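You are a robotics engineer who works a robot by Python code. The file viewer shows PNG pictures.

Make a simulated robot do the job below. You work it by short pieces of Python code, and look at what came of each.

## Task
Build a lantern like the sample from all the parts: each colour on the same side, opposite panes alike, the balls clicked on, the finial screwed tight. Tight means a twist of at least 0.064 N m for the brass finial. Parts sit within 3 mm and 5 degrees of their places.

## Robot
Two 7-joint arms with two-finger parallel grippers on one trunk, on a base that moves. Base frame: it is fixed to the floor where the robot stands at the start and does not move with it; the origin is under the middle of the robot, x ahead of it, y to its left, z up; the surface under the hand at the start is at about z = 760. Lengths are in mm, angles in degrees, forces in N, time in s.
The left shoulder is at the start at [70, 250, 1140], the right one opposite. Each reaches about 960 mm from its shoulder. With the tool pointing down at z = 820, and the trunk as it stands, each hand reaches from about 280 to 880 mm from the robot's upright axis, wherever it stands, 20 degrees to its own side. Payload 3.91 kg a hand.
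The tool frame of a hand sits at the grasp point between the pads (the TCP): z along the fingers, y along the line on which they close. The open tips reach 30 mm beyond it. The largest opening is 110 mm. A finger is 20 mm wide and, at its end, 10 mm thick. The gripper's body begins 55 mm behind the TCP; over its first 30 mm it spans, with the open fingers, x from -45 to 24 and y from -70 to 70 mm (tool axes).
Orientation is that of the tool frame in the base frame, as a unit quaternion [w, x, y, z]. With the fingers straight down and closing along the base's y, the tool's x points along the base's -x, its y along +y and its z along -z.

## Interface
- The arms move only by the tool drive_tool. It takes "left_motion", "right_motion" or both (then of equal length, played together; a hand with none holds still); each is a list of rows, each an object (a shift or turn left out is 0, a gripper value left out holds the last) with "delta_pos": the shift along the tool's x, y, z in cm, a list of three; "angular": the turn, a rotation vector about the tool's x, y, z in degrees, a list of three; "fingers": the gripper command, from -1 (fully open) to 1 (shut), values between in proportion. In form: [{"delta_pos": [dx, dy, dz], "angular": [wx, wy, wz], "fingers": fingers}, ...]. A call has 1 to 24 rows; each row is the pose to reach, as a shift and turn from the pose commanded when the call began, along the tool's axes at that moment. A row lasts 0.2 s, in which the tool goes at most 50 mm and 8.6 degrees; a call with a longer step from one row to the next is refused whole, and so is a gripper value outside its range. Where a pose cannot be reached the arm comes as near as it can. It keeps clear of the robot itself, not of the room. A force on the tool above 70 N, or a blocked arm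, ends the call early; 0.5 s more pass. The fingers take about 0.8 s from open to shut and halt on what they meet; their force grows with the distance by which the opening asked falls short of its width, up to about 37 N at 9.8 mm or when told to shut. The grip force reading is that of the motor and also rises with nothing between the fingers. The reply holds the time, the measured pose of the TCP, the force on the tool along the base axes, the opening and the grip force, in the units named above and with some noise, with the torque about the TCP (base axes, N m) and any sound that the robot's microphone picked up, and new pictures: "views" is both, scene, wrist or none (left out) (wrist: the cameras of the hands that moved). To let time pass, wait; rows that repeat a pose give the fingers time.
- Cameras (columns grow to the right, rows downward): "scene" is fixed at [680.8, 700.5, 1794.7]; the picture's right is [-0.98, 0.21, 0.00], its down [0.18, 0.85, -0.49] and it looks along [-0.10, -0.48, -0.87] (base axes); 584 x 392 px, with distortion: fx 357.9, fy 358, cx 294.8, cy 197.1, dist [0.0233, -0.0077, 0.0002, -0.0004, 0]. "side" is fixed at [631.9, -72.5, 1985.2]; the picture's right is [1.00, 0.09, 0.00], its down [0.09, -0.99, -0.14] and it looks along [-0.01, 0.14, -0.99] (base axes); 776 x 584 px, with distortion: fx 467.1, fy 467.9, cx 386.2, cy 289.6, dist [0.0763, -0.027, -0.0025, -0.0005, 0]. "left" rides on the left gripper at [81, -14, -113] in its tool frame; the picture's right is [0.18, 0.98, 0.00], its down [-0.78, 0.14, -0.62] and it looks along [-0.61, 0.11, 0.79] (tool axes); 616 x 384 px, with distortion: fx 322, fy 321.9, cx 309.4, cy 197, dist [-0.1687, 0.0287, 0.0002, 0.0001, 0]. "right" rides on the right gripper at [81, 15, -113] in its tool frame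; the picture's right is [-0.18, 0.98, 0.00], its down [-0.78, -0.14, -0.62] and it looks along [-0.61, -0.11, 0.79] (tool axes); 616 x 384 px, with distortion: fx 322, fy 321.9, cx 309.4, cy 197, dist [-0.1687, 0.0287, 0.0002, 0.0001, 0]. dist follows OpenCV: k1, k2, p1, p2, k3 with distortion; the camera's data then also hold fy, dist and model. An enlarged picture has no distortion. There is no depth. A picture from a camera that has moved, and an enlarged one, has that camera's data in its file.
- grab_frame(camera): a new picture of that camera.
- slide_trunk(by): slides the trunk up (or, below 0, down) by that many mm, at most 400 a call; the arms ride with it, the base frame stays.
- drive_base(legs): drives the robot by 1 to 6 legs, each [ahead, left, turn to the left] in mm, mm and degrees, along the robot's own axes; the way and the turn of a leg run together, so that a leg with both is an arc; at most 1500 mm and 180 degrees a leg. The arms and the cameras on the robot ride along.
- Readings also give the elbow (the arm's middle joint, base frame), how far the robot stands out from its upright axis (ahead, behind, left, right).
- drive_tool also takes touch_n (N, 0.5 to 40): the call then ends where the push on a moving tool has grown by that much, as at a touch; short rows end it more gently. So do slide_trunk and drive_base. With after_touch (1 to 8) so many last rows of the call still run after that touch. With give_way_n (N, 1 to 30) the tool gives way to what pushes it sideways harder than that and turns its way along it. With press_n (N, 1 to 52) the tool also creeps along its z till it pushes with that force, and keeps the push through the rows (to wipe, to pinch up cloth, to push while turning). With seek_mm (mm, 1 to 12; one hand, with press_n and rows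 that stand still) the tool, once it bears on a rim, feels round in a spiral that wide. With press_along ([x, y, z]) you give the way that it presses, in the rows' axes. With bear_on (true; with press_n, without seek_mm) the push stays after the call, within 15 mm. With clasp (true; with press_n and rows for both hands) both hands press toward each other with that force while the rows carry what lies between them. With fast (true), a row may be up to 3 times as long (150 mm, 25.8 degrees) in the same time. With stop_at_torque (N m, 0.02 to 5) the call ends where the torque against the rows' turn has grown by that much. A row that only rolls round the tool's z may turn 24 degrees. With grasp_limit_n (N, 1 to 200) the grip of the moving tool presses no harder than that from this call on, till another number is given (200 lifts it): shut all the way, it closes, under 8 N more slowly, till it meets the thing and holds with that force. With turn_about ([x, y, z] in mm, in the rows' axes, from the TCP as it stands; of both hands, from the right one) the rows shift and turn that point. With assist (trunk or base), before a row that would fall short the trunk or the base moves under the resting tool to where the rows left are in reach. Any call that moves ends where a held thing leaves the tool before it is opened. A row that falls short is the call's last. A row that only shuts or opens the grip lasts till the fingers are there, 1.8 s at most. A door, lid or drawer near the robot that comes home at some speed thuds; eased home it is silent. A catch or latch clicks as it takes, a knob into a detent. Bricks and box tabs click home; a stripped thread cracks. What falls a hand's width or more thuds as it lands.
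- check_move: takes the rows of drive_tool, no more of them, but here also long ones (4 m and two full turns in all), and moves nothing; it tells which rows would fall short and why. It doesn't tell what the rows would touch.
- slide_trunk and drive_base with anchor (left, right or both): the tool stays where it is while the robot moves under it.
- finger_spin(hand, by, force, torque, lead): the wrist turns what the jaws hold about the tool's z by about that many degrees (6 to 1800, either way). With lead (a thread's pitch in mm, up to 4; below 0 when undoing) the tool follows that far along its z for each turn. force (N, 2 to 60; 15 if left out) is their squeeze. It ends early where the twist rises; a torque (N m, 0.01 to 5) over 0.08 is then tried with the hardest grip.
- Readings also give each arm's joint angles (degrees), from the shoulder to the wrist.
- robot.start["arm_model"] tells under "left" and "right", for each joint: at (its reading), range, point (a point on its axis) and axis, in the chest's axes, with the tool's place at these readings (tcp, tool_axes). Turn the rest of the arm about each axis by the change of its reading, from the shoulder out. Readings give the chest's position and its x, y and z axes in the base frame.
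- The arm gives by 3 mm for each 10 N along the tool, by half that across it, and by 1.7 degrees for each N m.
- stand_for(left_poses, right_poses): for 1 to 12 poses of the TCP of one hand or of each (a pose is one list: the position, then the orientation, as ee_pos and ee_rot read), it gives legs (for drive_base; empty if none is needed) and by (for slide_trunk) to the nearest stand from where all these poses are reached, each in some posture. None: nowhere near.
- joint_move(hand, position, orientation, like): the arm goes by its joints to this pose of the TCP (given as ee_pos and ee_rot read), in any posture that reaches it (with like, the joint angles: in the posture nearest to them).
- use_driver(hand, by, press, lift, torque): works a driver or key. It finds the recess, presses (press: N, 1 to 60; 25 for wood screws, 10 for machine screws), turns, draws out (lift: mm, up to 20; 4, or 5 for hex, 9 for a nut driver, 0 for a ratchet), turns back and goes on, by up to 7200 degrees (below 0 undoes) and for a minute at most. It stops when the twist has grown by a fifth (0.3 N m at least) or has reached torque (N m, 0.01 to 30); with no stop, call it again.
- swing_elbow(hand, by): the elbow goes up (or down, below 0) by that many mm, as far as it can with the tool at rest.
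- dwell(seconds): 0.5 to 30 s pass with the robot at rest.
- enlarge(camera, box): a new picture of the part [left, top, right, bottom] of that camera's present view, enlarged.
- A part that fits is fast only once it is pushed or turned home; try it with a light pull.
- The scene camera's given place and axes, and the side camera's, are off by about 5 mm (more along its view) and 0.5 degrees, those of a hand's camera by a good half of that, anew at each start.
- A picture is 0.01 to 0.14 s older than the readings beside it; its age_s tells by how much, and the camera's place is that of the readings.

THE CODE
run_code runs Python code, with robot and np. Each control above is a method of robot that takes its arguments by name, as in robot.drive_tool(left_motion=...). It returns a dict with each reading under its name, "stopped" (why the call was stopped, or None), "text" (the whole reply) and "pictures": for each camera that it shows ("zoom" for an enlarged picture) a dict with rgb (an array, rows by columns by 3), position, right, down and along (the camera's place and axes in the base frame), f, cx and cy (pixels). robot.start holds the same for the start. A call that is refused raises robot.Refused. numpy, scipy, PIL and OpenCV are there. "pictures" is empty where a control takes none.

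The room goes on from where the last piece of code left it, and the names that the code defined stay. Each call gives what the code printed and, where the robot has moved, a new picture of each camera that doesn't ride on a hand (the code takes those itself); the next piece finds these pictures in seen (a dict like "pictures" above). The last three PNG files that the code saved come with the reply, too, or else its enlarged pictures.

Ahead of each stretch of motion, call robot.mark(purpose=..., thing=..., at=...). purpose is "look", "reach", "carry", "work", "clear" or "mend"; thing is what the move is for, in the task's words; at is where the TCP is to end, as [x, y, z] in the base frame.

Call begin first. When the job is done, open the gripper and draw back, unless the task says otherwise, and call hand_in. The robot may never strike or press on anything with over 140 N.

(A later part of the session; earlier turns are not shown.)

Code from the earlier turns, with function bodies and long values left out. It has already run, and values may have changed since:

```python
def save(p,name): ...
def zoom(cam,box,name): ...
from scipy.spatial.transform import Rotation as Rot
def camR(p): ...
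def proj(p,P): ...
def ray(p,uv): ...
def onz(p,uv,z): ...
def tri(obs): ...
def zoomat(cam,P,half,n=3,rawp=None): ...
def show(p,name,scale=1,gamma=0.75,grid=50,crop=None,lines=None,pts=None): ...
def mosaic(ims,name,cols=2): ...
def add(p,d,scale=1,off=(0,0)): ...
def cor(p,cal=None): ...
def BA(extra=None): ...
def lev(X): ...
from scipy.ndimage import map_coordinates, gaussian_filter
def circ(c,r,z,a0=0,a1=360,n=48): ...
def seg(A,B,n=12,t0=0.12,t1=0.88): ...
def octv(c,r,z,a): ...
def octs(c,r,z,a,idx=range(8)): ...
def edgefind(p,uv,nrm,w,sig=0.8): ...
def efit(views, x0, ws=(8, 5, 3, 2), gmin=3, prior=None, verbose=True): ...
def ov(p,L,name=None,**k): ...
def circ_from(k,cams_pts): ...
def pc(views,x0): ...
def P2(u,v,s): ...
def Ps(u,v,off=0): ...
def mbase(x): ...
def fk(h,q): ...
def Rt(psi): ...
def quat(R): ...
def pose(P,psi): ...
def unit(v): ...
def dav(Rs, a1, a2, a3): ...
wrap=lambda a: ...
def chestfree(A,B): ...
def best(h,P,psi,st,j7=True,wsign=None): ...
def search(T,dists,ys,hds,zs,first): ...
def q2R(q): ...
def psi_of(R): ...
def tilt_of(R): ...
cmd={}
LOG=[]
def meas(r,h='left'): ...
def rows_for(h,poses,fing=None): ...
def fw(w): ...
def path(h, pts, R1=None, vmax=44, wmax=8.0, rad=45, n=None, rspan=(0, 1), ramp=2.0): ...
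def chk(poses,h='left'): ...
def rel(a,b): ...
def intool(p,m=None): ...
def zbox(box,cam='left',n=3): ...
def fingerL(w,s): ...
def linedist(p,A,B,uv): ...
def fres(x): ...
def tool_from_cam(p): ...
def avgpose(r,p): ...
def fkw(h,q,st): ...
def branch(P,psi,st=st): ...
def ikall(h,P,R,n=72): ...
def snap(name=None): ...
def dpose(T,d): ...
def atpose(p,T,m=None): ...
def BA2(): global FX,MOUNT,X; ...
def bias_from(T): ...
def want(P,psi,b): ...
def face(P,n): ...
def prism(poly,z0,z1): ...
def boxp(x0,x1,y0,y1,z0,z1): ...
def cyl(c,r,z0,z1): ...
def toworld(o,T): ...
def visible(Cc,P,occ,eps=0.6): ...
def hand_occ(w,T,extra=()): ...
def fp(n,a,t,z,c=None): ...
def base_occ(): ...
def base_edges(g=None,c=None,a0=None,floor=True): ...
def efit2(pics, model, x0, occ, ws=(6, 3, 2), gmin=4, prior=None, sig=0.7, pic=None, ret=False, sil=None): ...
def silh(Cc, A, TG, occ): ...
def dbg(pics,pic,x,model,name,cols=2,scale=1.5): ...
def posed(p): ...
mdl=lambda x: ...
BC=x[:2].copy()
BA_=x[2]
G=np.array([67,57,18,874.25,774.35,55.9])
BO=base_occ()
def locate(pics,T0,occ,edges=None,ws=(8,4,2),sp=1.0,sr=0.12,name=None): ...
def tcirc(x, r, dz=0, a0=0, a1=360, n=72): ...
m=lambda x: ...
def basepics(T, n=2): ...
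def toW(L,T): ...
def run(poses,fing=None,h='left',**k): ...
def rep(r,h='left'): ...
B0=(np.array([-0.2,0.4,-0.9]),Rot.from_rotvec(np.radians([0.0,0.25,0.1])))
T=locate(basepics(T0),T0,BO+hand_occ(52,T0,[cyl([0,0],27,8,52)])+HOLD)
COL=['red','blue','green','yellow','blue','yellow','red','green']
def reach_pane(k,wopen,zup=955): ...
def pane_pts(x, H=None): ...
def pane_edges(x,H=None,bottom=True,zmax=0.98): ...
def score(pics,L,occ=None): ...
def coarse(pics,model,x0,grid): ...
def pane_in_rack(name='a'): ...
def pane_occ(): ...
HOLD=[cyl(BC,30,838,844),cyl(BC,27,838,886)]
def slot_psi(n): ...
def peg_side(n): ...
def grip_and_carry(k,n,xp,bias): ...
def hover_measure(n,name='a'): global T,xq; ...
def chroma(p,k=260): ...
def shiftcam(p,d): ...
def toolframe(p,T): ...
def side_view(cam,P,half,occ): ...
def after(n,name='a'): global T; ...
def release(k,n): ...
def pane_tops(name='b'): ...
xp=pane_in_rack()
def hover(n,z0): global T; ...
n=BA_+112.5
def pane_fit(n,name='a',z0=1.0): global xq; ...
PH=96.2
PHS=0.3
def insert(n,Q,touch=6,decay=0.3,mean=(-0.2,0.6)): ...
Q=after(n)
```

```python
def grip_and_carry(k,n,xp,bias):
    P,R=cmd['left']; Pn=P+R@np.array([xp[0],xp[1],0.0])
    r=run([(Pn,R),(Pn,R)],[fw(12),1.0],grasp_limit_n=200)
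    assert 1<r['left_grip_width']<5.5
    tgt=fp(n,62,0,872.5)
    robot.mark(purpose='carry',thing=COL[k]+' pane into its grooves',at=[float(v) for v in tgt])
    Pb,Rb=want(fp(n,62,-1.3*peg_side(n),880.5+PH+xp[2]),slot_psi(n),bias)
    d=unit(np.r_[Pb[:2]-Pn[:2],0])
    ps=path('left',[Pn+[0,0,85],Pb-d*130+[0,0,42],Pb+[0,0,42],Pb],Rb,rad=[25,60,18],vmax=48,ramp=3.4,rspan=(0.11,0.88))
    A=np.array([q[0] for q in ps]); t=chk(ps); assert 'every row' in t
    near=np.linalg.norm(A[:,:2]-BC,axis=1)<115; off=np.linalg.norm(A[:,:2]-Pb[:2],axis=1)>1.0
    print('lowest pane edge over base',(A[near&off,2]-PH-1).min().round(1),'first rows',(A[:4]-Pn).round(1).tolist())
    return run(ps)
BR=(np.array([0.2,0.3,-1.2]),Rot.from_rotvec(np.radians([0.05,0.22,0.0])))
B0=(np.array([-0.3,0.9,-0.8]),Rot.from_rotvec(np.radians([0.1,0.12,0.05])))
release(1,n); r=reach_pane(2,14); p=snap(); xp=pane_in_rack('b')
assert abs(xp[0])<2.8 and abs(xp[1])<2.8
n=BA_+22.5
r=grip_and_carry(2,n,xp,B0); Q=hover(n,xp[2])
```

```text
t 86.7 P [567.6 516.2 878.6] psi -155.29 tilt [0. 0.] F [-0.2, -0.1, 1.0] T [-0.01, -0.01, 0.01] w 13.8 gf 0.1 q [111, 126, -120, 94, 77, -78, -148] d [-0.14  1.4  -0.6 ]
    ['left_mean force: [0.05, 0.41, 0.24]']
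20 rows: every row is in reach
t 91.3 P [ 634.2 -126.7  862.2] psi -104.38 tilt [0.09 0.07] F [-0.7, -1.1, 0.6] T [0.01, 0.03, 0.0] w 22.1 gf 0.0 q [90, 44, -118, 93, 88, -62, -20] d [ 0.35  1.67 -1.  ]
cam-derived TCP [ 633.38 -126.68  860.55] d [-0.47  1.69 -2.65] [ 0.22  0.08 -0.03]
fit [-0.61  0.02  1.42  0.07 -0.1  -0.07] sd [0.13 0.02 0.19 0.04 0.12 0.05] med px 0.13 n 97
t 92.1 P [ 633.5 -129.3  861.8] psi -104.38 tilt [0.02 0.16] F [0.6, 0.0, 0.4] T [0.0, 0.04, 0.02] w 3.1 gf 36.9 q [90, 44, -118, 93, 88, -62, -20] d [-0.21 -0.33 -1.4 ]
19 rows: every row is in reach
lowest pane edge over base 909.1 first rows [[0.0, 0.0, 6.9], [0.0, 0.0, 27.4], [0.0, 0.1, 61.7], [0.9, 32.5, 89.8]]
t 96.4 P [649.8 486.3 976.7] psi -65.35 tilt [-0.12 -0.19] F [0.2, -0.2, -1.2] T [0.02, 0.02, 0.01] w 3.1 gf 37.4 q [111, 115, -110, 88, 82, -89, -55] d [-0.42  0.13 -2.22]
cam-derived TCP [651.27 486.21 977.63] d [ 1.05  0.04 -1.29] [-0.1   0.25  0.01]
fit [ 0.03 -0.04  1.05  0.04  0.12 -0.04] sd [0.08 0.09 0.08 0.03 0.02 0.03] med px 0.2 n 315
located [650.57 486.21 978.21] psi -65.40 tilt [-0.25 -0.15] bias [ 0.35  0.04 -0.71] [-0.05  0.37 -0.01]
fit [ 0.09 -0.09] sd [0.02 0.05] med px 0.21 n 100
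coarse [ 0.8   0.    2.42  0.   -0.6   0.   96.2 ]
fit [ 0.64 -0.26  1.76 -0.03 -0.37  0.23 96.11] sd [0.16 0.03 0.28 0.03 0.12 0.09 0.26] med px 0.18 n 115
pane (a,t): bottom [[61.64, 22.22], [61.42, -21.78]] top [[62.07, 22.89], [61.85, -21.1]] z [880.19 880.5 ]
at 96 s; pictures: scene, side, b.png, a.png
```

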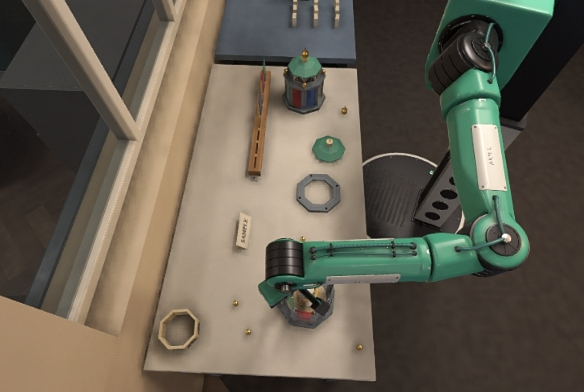

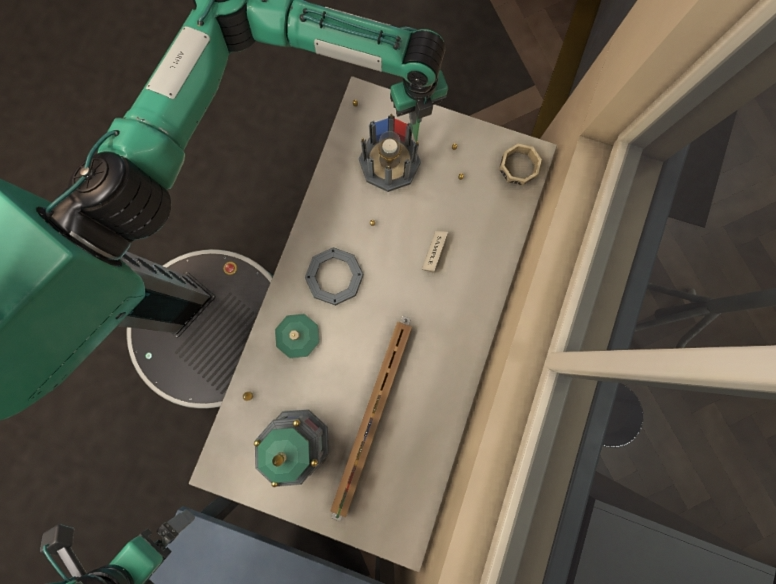

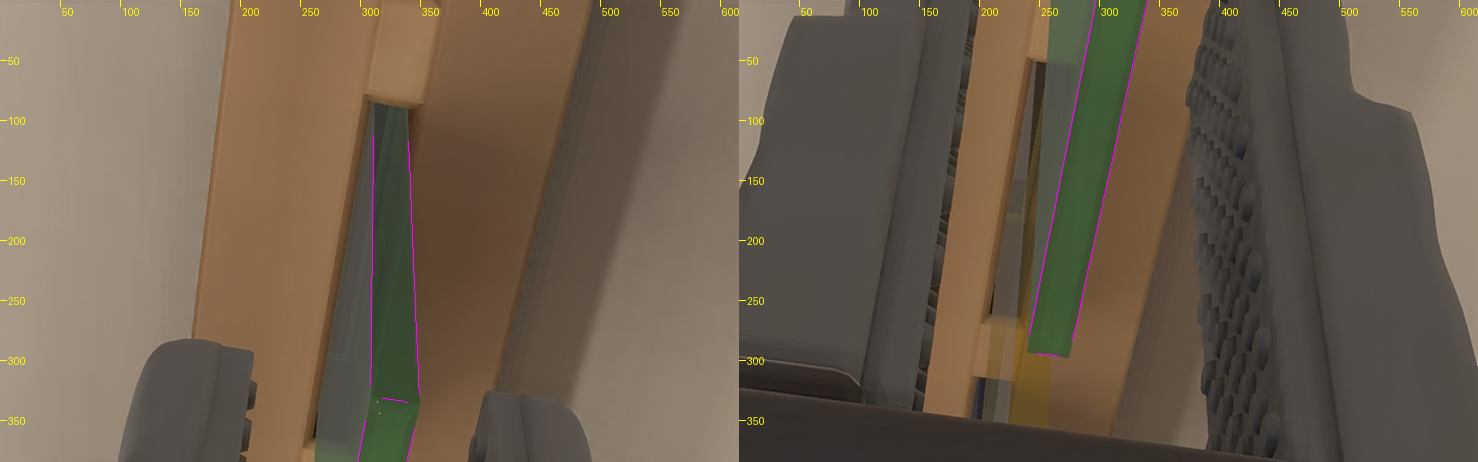

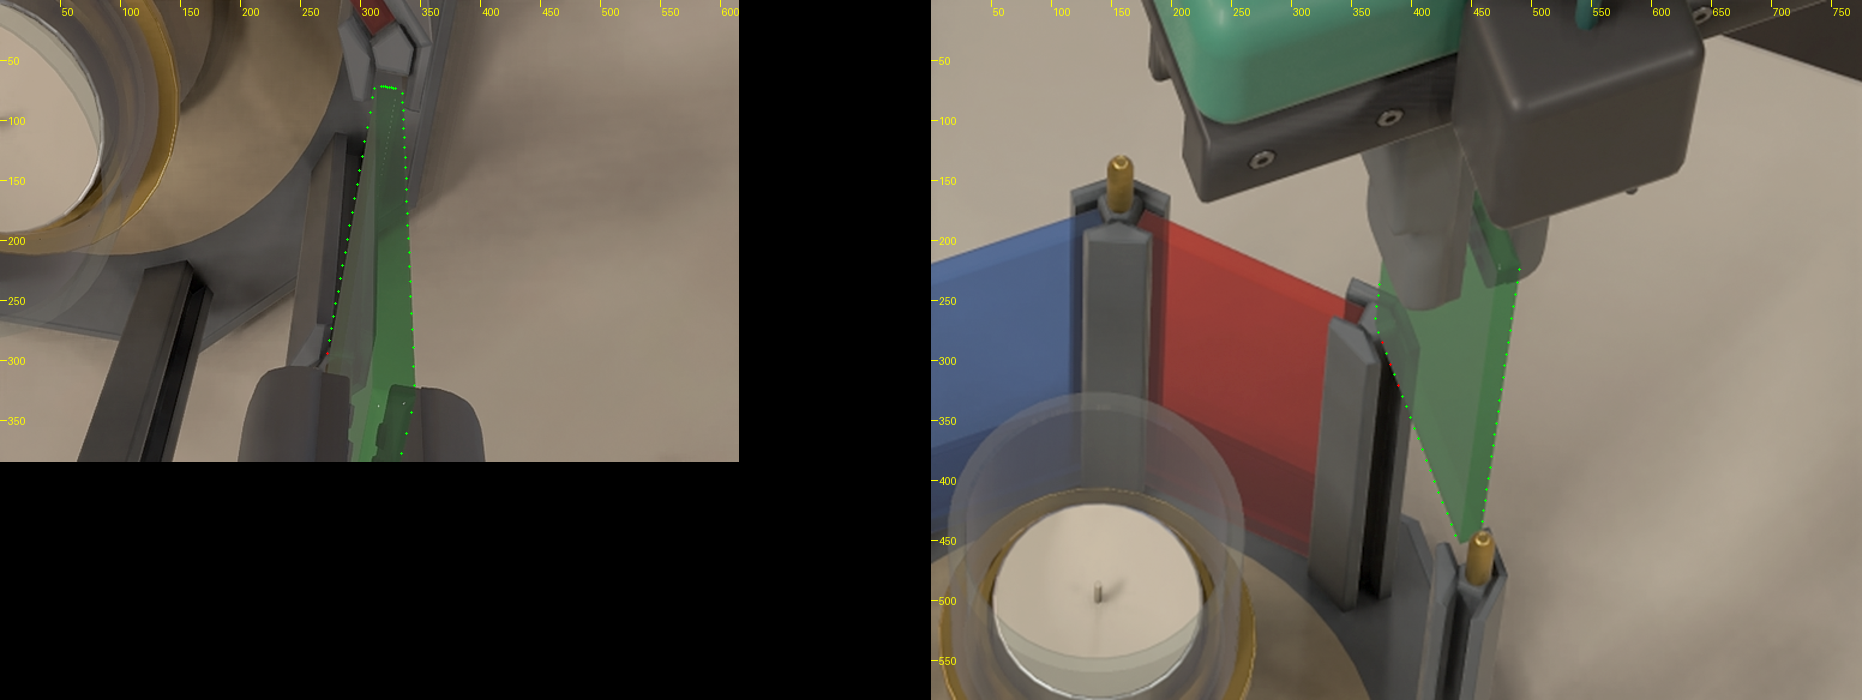

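```python
def cycle(k,n,n_next):
    global xp,Q
    r,left_=insert(n,Q); Qa=after(n,None)
    assert Qa[:2,2].mean()<777.0,'not seated'
    release(k,n)
    if n_next is None: return
    reach_pane(k+1,14); snap(); xp=pane_in_rack('b')
    assert abs(xp[0])<2.8 and abs(xp[1])<2.8 and abs(xp[2]-1.2)<2.5
    grip_and_carry(k+1,n_next,xp,B0); Q=hover(n_next,xp[2])
cycle(2,n,BA_+157.5); n=BA_+157.5
```

```text
shift [ 0.64 -0.2   0.  ]
t 101.9 P [650.7 485.1 874. ] psi -65.25 tilt [0.06 0.1 ] F [-1.6, -1.7, 2.2] T [0.02, 0.04, 0.04] w 3.1 gf 36.9 q [112, 112, -127, 84, 83, -73, -55] d [-0.11 -0.49  0.  ]
    ["stopped in row 23 (left hand): the force on the tool changed by as much as was asked; the commanded pose now lies on the row's line, as far along as the tool got"]
left to floor (reading) 1.8
cam-derived TCP [651.13 485.87 873.32] d [ 0.33  0.28 -0.68] [0.14 0.16 0.01]
fit [-0.14  0.74  0.21  0.03  0.02 -0.07] sd [0.02 0.03 0.06 0.03 0.02 0.02] med px 0.14 n 247
located [650.77 486.22 873.87] psi -65.38 tilt [-0.01  0.1 ] bias [-0.03  0.63 -0.13] [0.2  0.13 0.  ]
pane (a,t) [[62.38, 22.37], [62.16, -21.63], [62.27, 22.82], [62.05, -21.18]] z [775.9  776.11 872.01 872.22]
t 102.8 P [651.6 487.3 874. ] psi -65.25 tilt [-0.1   0.06] F [-0.7, -0.6, 0.7] T [-0.02, 0.02, 0.0] w 14.1 gf 0.0 q [112, 112, -127, 84, 83, -73, -55] d [0.79 1.71 0.  ]
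    ['left_mean force: [-1.02, -1.05, 0.91]']
20 rows: every row is in reach
t 107.8 P [ 620.9 -183.4  863.2] psi -104.22 tilt [ 0.23 -0.11] F [-0.5, -0.2, 0.5] T [-0.02, 0.0, 0.0] w 22.2 gf 0.0 q [90, 37, -117, 89, 89, -63, -17] d [1.5  1.13 0.  ]
cam-derived TCP [ 621.12 -180.89  863.41] d [1.72 3.64 0.21] [ 0.02 -0.09  0.12]
fit [-0.99 -1.3   2.83  0.24  0.02  0.09] sd [0.13 0.02 0.2  0.04 0.13 0.06] med px 0.13 n 95
t 108.5 P [ 619.3 -184.6  863.3] psi -104.22 tilt [ 0.16 -0.02] F [0.7, 0.4, 1.1] T [0.01, -0.01, 0.01] w 2.8 gf 37.1 q [90, 37, -117, 90, 89, -63, -16] d [1.41 0.56 0.11]
20 rows: every row is in reach
lowest pane edge over base 910.8 first rows [[0.0, 0.0, 6.9], [0.0, 0.0, 27.8], [-0.0, 0.1, 62.5], [-4.1, 33.8, 89.6]]
t 113.6 P [537.4 482.7 979.7] psi -110.20 tilt [0.09 0.07] F [0.1, 0.0, -0.7] T [0.06, 0.02, -0.01] w 2.8 gf 36.8 q [105, 131, -104, 107, 80, -91, -98] d [ 0.66  0.82 -0.63]
cam-derived TCP [536.98 483.11 977.72] d [ 0.24  1.23 -2.61] [0.29 0.06 0.12]
fit [ 0.14  0.3   0.56  0.07  0.02 -0.09] sd [0.06 0.06 0.08 0.02 0.02 0.02] med px 0.14 n 456
located [537.33 483.21 979.28] psi -110.32 tilt [0.06 0.2 ] bias [ 0.59  1.33 -1.06] [0.3  0.06 0.06]
fit [ 0.14 -0.  ] sd [0.02 0.05] med px 0.36 n 108
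coarse [-0.8   0.    2.83  0.    0.    0.   96.2 ]
fit [-0.58 -0.09  2.92 -0.02 -0.22 -0.04 96.2 ] sd [0.15 0.04 0.26 0.03 0.11 0.07 0.25] med px 0.3 n 115
pane (a,t): bottom [[61.4, -23.42], [61.36, 20.58]] top [[61.42, -23.44], [61.38, 20.56]] z [880.15 880.16]
at 114 s; pictures: scene, side, b.png, a.png
```

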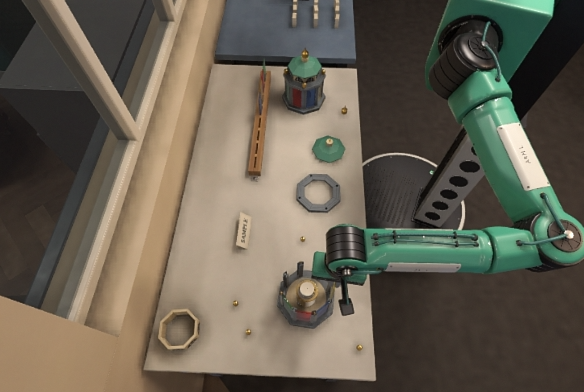

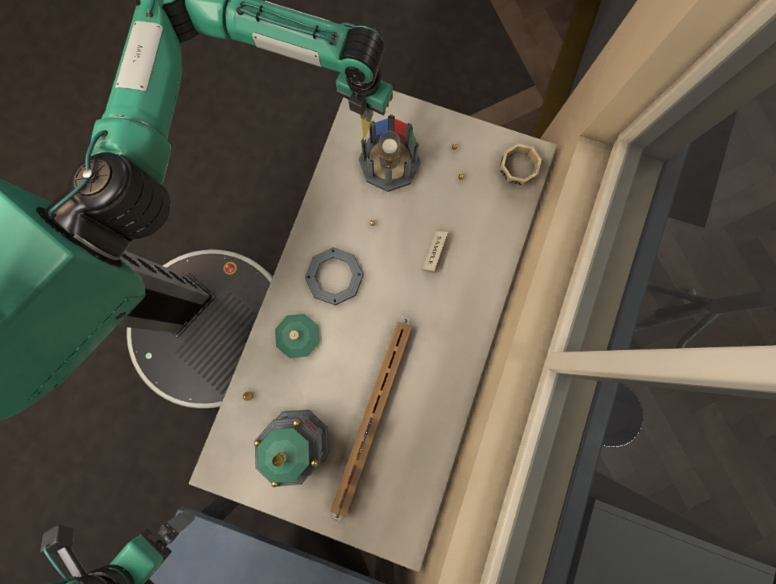

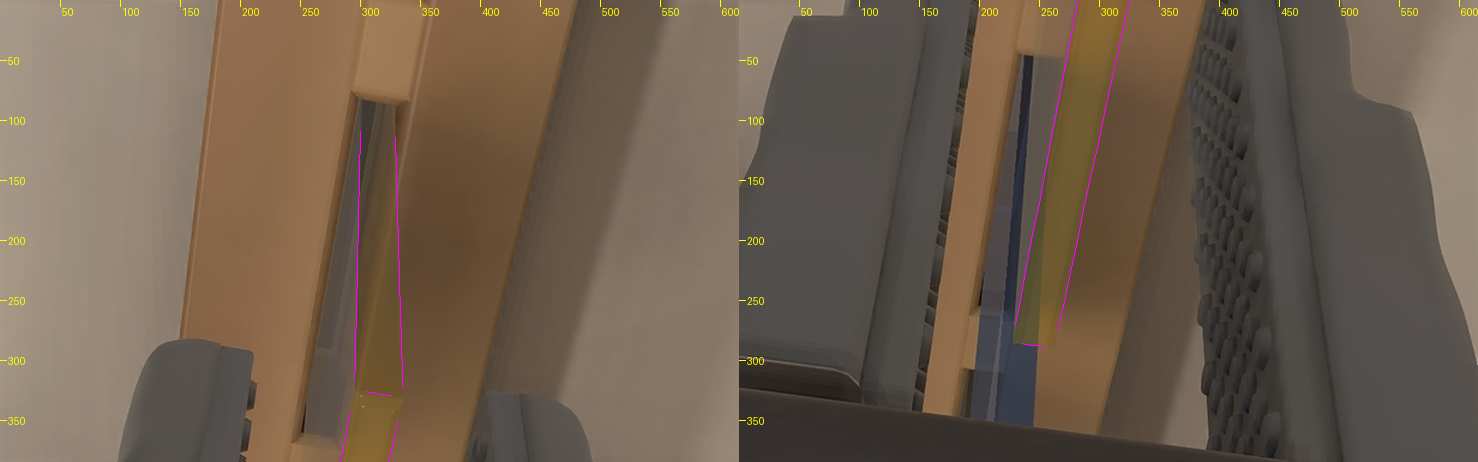

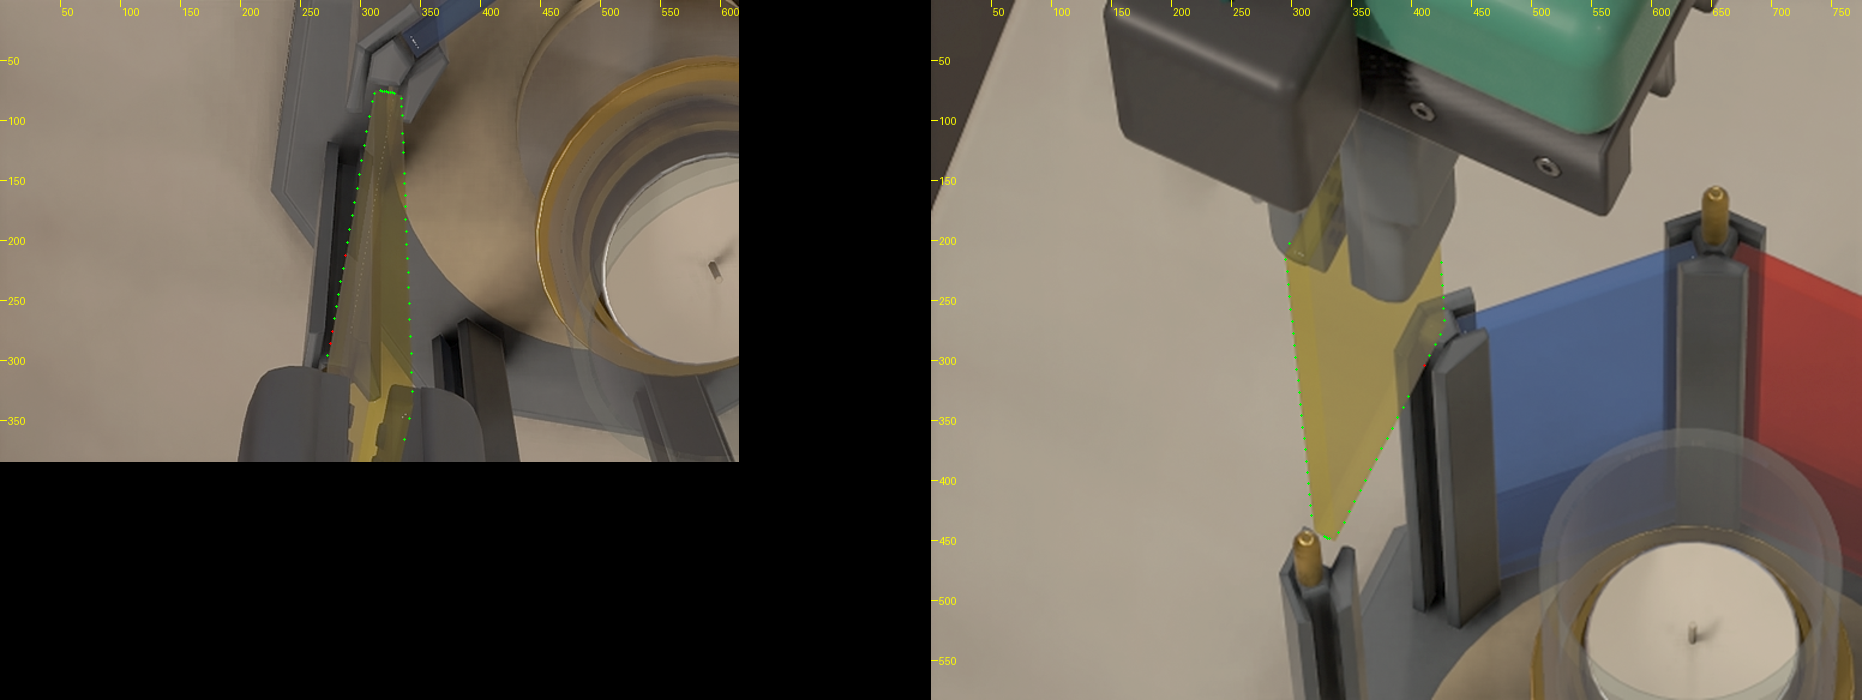

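```python
BR=(np.array([0.7,0.9,-0.8]),Rot.from_rotvec(np.radians([0.1,0.12,0.03])))
cycle(3,n,BA_+292.5); n=BA_+292.5
```

```text
shift [-0.78 -0.91  0.  ]
t 118.5 P [537.4 480.5 875.5] psi -110.20 tilt [0.09 0.07] F [-0.2, 3.2, 3.3] T [-0.04, -0.04, -0.02] w 2.8 gf 37.0 q [109, 130, -120, 103, 75, -78, -98] d [ 1.44 -0.45  2.83]
left to floor (reading) 2.0
cam-derived TCP [535.92 482.35 872.45] d [-0.04  1.4  -0.21] [0.2  0.09 0.05]
fit [-0.07  0.38  0.45  0.08  0.03 -0.08] sd [0.03 0.03 0.08 0.03 0.02 0.02] med px 0.17 n 261
located [536.59 481.8  874.43] psi -110.35 tilt [0.04 0.17] bias [0.63 0.85 1.76] [0.27 0.08 0.04]
pane (a,t) [[61.62, -21.77], [61.6, 22.23], [61.62, -21.86], [61.6, 22.14]] z [775.29 775.33 871.49 871.53]
t 119.5 P [536.3 480.4 874.7] psi -110.20 tilt [0. 0.] F [0.3, -0.4, 0.5] T [0.0, 0.01, 0.0] w 14.2 gf 0.2 q [109, 130, -120, 103, 75, -78, -98] d [ 0.34 -0.55  2.03]
    ['left_mean force: [-0.41, 0.11, 0.29]']
21 rows: every row is in reach
t 124.2 P [ 604.9 -241.1  862.2] psi -104.54 tilt [0.18 0.14] F [-0.1, 0.1, 0.5] T [-0.01, -0.01, 0.01] w 22.2 gf 0.1 q [90, 29, -117, 84, 92, -63, -15] d [ 0.44  0.18 -0.6 ]
cam-derived TCP [ 603.2  -239.67  862.69] d [-1.26  1.61 -0.11] [ 0.17 -0.01 -0.11]
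fit [ 0.65 -0.51  2.86  0.17 -0.02 -0.24] sd [0.12 0.02 0.19 0.04 0.12 0.05] med px 0.12 n 100
t 125.5 P [ 604.2 -240.5  863.4] psi -104.54 tilt [0. 0.] F [-0.1, -0.2, -0.5] T [-0.02, -0.02, -0.03] w 3.1 gf 37.0 q [90, 29, -117, 84, 92, -63, -15] d [0.07 0.02 0.6 ]
20 rows: every row is in reach
lowest pane edge over base 909.9 first rows [[0.0, 0.0, 6.7], [0.0, 0.0, 26.8], [0.0, 0.0, 60.3], [0.8, 30.1, 89.1]]
t 130.6 P [621.  404.2 980.3] psi -155.29 tilt [ 0.05 -0.22] F [-0.2, -1.0, -0.1] T [0.04, -0.01, 0.01] w 3.1 gf 36.5 q [113, 116, -111, 103, 80, -92, -132] d [-0.48  0.89 -0.06]
cam-derived TCP [621.83 404.28 978.91] d [ 0.36  0.96 -1.45] [-0.12 -0.11  0.23]
fit [ 0.86 -0.26  0.95  0.03 -0.05  0.04] sd [0.08 0.07 0.07 0.02 0.03 0.02] med px 0.2 n 331
located [622.28 403.98 980.55] psi -155.18 tilt [ 0.19 -0.19] bias [0.8  0.66 0.19] [-0.09 -0.07  0.21]
fit [0.02 0.13] sd [0.01 0.03] med px 0.26 n 208
coarse [ 0.    0.    1.86  0.    0.    0.   96.2 ]
fit [ 0.42 -0.23  1.94 -0.07 -0.18  0.24 95.96] sd [0.08 0.04 0.18 0.03 0.07 0.08 0.19] med px 0.31 n 126
pane (a,t): bottom [[63.03, 24.5], [62.96, -19.5]] top [[62.49, 24.63], [62.43, -19.37]] z [882.62 882.68]
at 131 s; pictures: scene, side, b.png, a.png
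```

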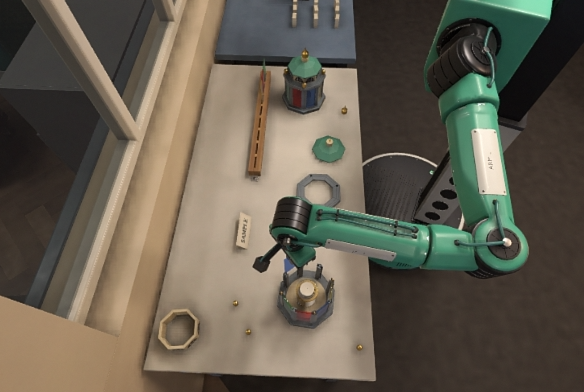

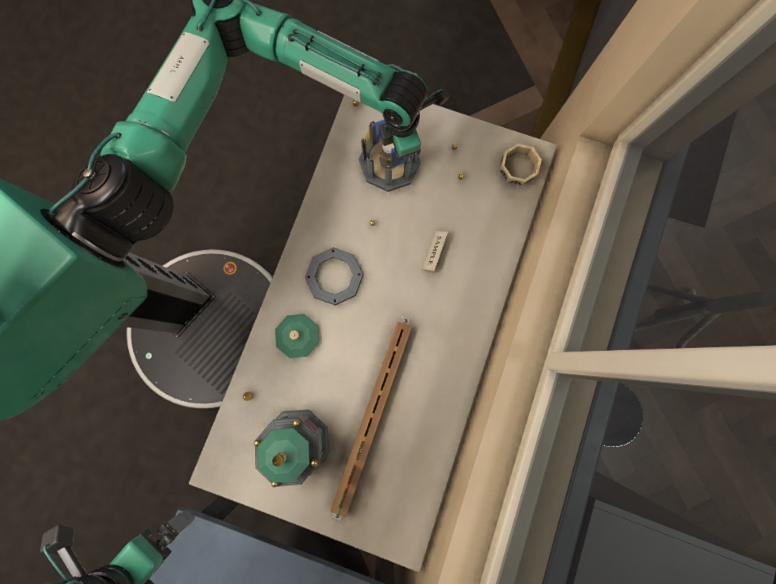

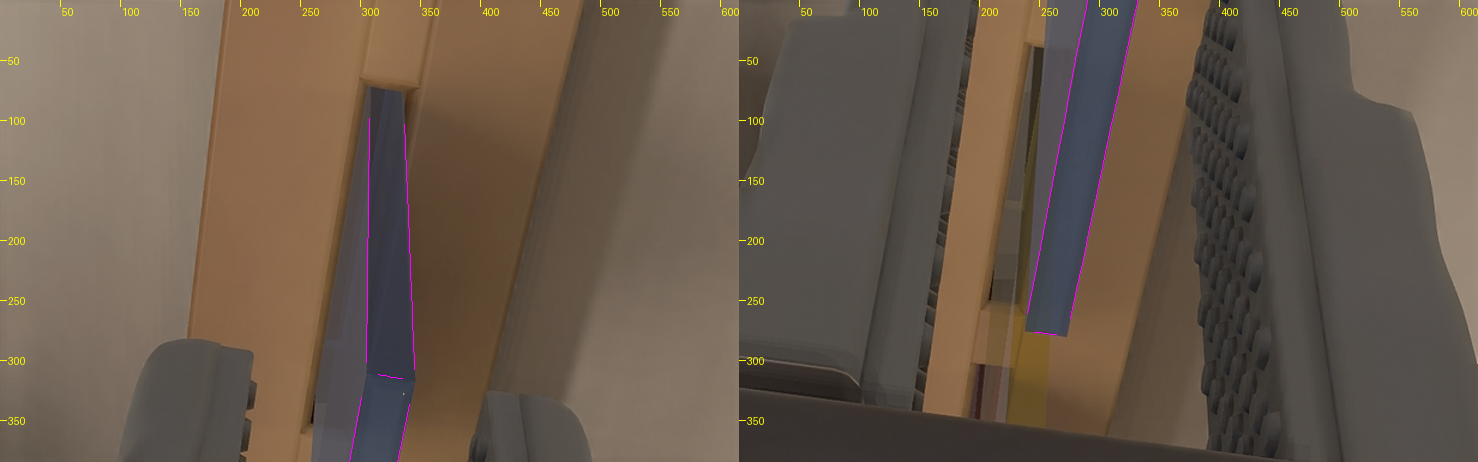

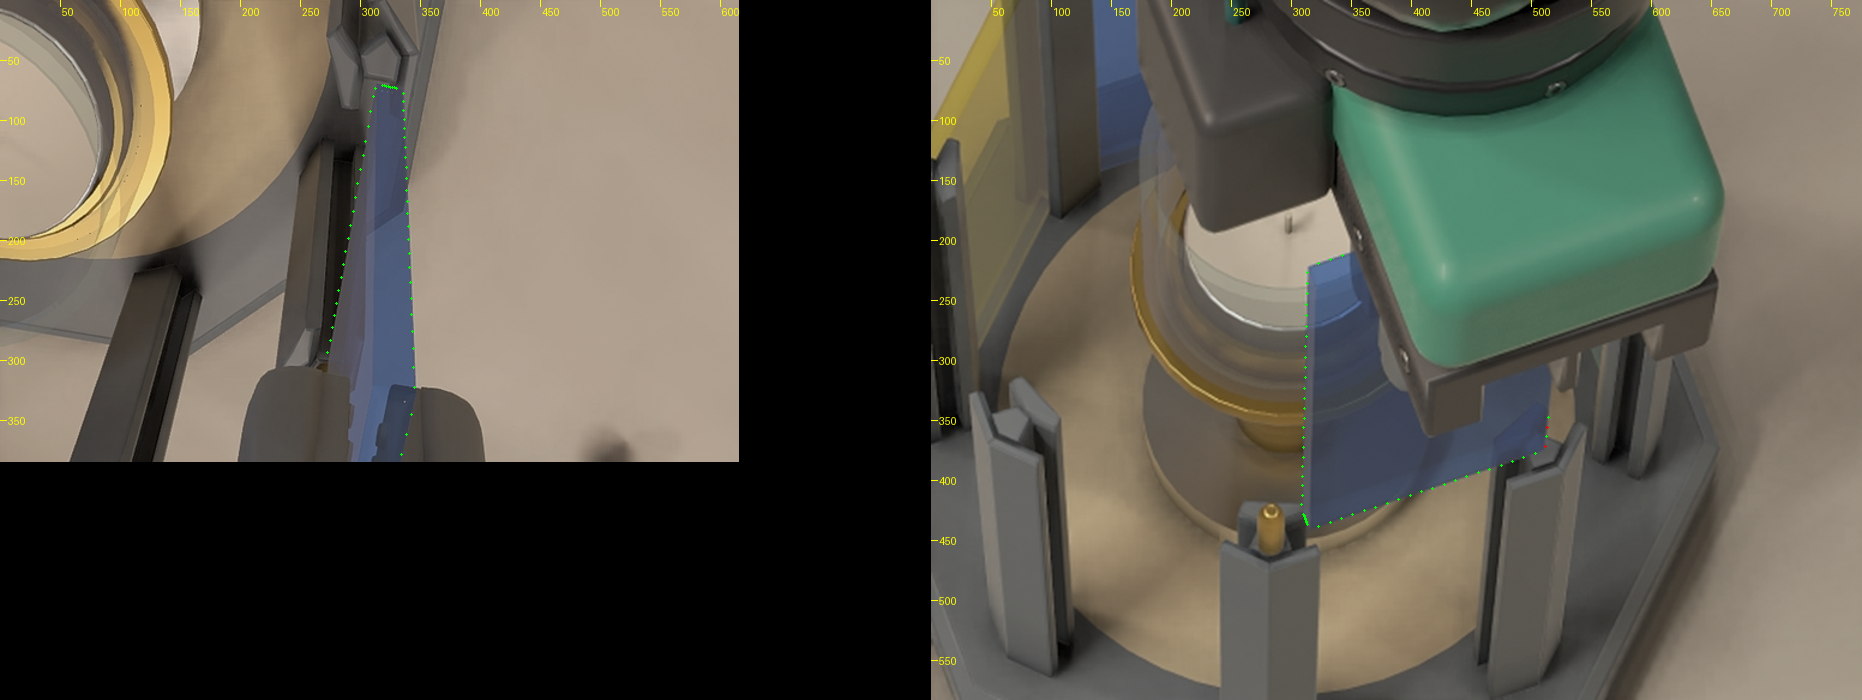

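```python
insert.__defaults__=(6,0.15,(0.1,0.7)); B0=(np.array([0.3,0.8,-0.6]),Rot.from_rotvec(np.radians([0.08,0.1,0.08])))
cycle(4,n,BA_+337.5); n=BA_+337.5
```

```text
shift [-2.6 -0.1  0. ]
t 135.9 P [620.5 403.5 874.1] psi -155.29 tilt [ 0.05 -0.22] F [-1.1, -1.3, 1.7] T [0.04, -0.05, 0.0] w 3.1 gf 36.5 q [114, 115, -127, 99, 78, -76, -131] d [ 1.57  0.55 -0.  ]
    ["stopped in row 23 (left hand): the force on the tool changed by as much as was asked; the commanded pose now lies on the row's line, as far along as the tool got"]
left to floor (reading) 1.8
cam-derived TCP [618.51 405.22 873.75] d [-0.42  2.26 -0.35] [-0.06  0.05  0.21]
fit [ 0.54 -0.86  0.21  0.08 -0.11 -0.04] sd [0.03 0.03 0.06 0.02 0.03 0.02] med px 0.16 n 237
located [620.05 403.49 874.13] psi -155.27 tilt [ 0.17 -0.11] bias [1.12 0.54 0.03] [-0.01 -0.05  0.11]
pane (a,t) [[62.44, 22.29], [62.3, -21.71], [62.03, 22.4], [61.9, -21.6]] z [776.2  776.25 872.16 872.21]
t 136.4 P [620.7 403.1 873.6] psi -155.29 tilt [-0.06 -0.25] F [-0.7, -0.9, -0.1] T [0.04, 0.0, 0.01] w 14.0 gf 0.1 q [114, 115, -127, 99, 78, -76, -131] d [ 1.77  0.15 -0.5 ]
    ['left_mean force: [-0.53, 0.02, 0.39]']
21 rows: every row is in reach
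t 141.8 P [ 589.  -297.9  863.2] psi -104.54 tilt [0.25 0.05] F [0.8, 0.1, 0.0] T [-0.01, 0.03, 0.02] w 21.9 gf 0.0 q [90, 21, -117, 78, 96, -64, -14] d [-1.01 -0.47  0.4 ]
cam-derived TCP [ 588.45 -295.43  860.88] d [-1.56  2.01 -1.92] [ 0.24 -0.04 -0.05]
fit [ 1.03  1.1   1.75  0.16  0.02 -0.14] sd [0.12 0.03 0.2  0.04 0.12 0.05] med px 0.11 n 98
t 142.3 P [ 589.7 -296.9  863.3] psi -104.54 tilt [0. 0.] F [-0.3, -1.4, 0.3] T [-0.07, 0.09, 0.0] w 3.1 gf 37.3 q [90, 22, -117, 78, 96, -64, -15] d [-1.64 -0.19  0.5 ]
22 rows: every row is in reach
lowest pane edge over base 908.6 first rows [[0.0, 0.0, 6.7], [0.0, 0.0, 26.8], [0.0, 0.0, 60.2], [2.5, 30.3, 88.4]]
t 147.8 P [653.4 435.6 980.9] psi -110.20 tilt [-0.06 -0.32] F [-0.1, -0.1, -0.7] T [-0.02, -0.01, -0.02] w 3.2 gf 37.0 q [117, 114, -112, 95, 80, -94, -93] d [ 1.89 -0.85  1.85]
cam-derived TCP [653.32 435.72 978.84] d [ 1.82 -0.73 -0.22] [-0.07  0.2   0.26]
fit [ 0.02 -0.25  0.51  0.09 -0.   -0.04] sd [0.08 0.09 0.07 0.03 0.03 0.02] med px 0.21 n 317
located [653.38 435.41 980.38] psi -110.22 tilt [-0.08 -0.14] bias [ 1.88 -1.04  1.32] [-0.06  0.18  0.2 ]
fit [-0.07 -0.15] sd [0.03 0.06] med px 0.28 n 60
coarse [ 0.    0.    4.75  0.    0.    0.   96.2 ]
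fit [ 0.33 -0.03  4.33  0.01 -0.12 -0.04 96.23] sd [0.22 0.05 0.3  0.04 0.14 0.06 0.28] med px 0.37 n 120
pane (a,t): bottom [[63.98, 19.37], [64.1, -24.63]] top [[64.03, 19.84], [64.15, -24.16]] z [879.72 879.93]
at 148 s; pictures: scene, side, b.png, a.png
```

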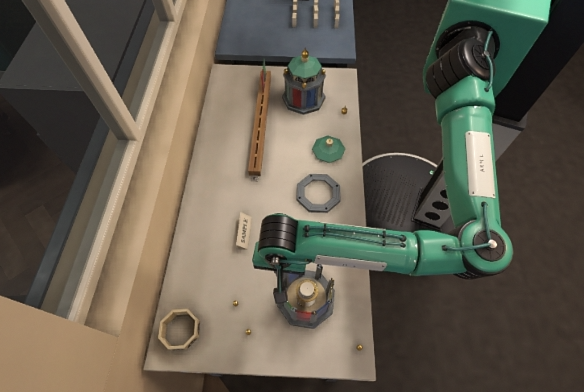

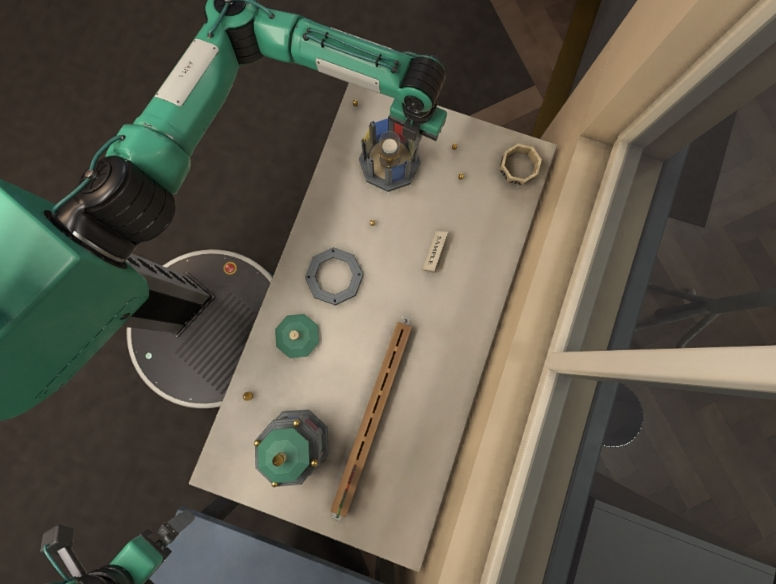

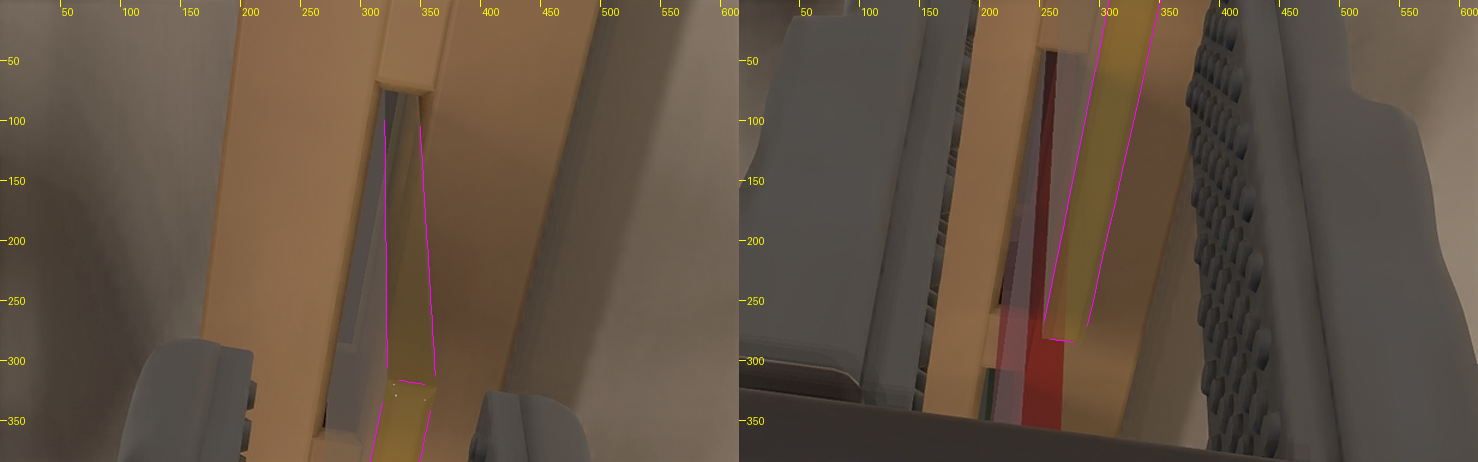

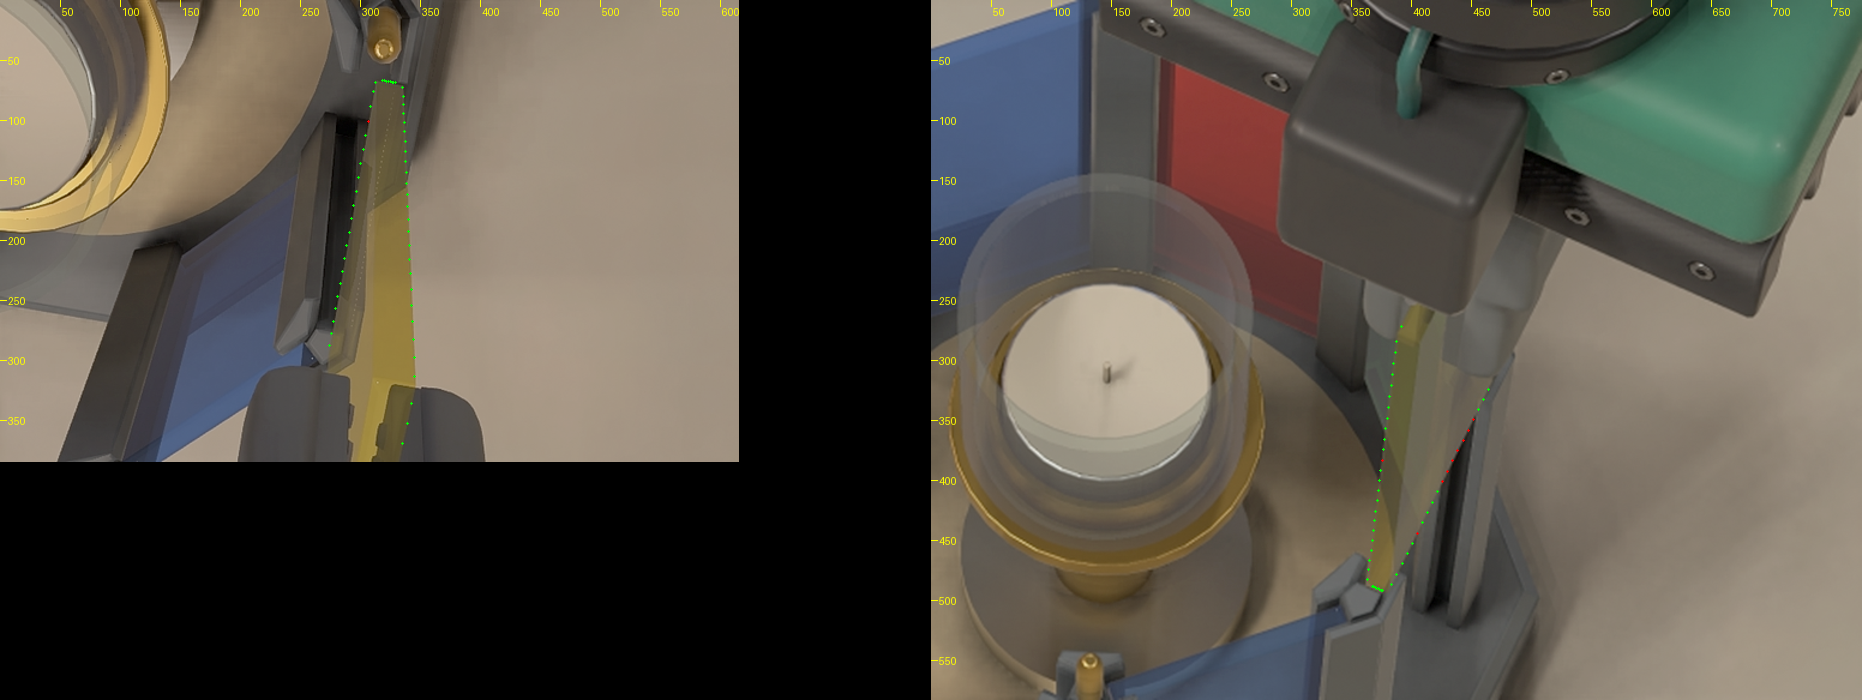

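```python
print(LOG[-1]['chest position'],LOG[-1]['robot x, y, heading'],LOG[-1]['trunk travel left (down, up)'])
def realign(n,Q,zb=877.0,decay=0.2):
    P,R=cmd['left']; b=bias_from(T)[0]; c=Q[:2].mean(0)
    d=np.r_[fp(n,61.95,0,0)[:2]-c[:2]+decay*(b[:2]-np.array([0.3,0.6])),zb-c[2]]
    run([(P+d*0.6,R),(P+d,R)]); return hover(n,xq[2])
Q=realign(n,Q)
```

```text
[-17.3, -13.1, 1224.2] [-21.7, -12.0, -35.0] [-661.0, 279.0]
t 148.4 P [651.5 438.8 977.9] psi -110.11 tilt [-0.15 -0.38] F [0.5, -0.4, -0.5] T [-0.01, 0.02, -0.01] w 3.2 gf 37.5 q [117, 114, -112, 94, 80, -94, -93] d [ 0.72 -0.51  1.67]
cam-derived TCP [650.96 438.75 976.41] d [ 0.19 -0.56  0.18] [-0.25  0.25  0.28]
fit [ 0.96  0.37  0.27  0.21 -0.03 -0.07] sd [0.08 0.08 0.07 0.03 0.03 0.03] med px 0.2 n 310
located [652.2  439.15 977.43] psi -110.19 tilt [-0.11 -0.15] bias [ 1.42 -0.17  1.2 ] [-0.07  0.21  0.23]
fit [-0.07 -0.15] sd [0.02 0.05] med px 0.27 n 71
coarse [ 0.    0.    4.33  0.    0.    0.   96.2 ]
fit [-0.2   0.07  5.54  0.13  0.6   0.03 96.35] sd [0.24 0.05 0.4  0.04 0.22 0.07 0.29] med px 0.23 n 106
pane (a,t): bottom [[61.42, 23.1], [61.51, -20.9]] top [[61.73, 22.4], [61.82, -21.6]] z [875.7  875.38]
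at 148 s; pictures: scene, side, a.png
```

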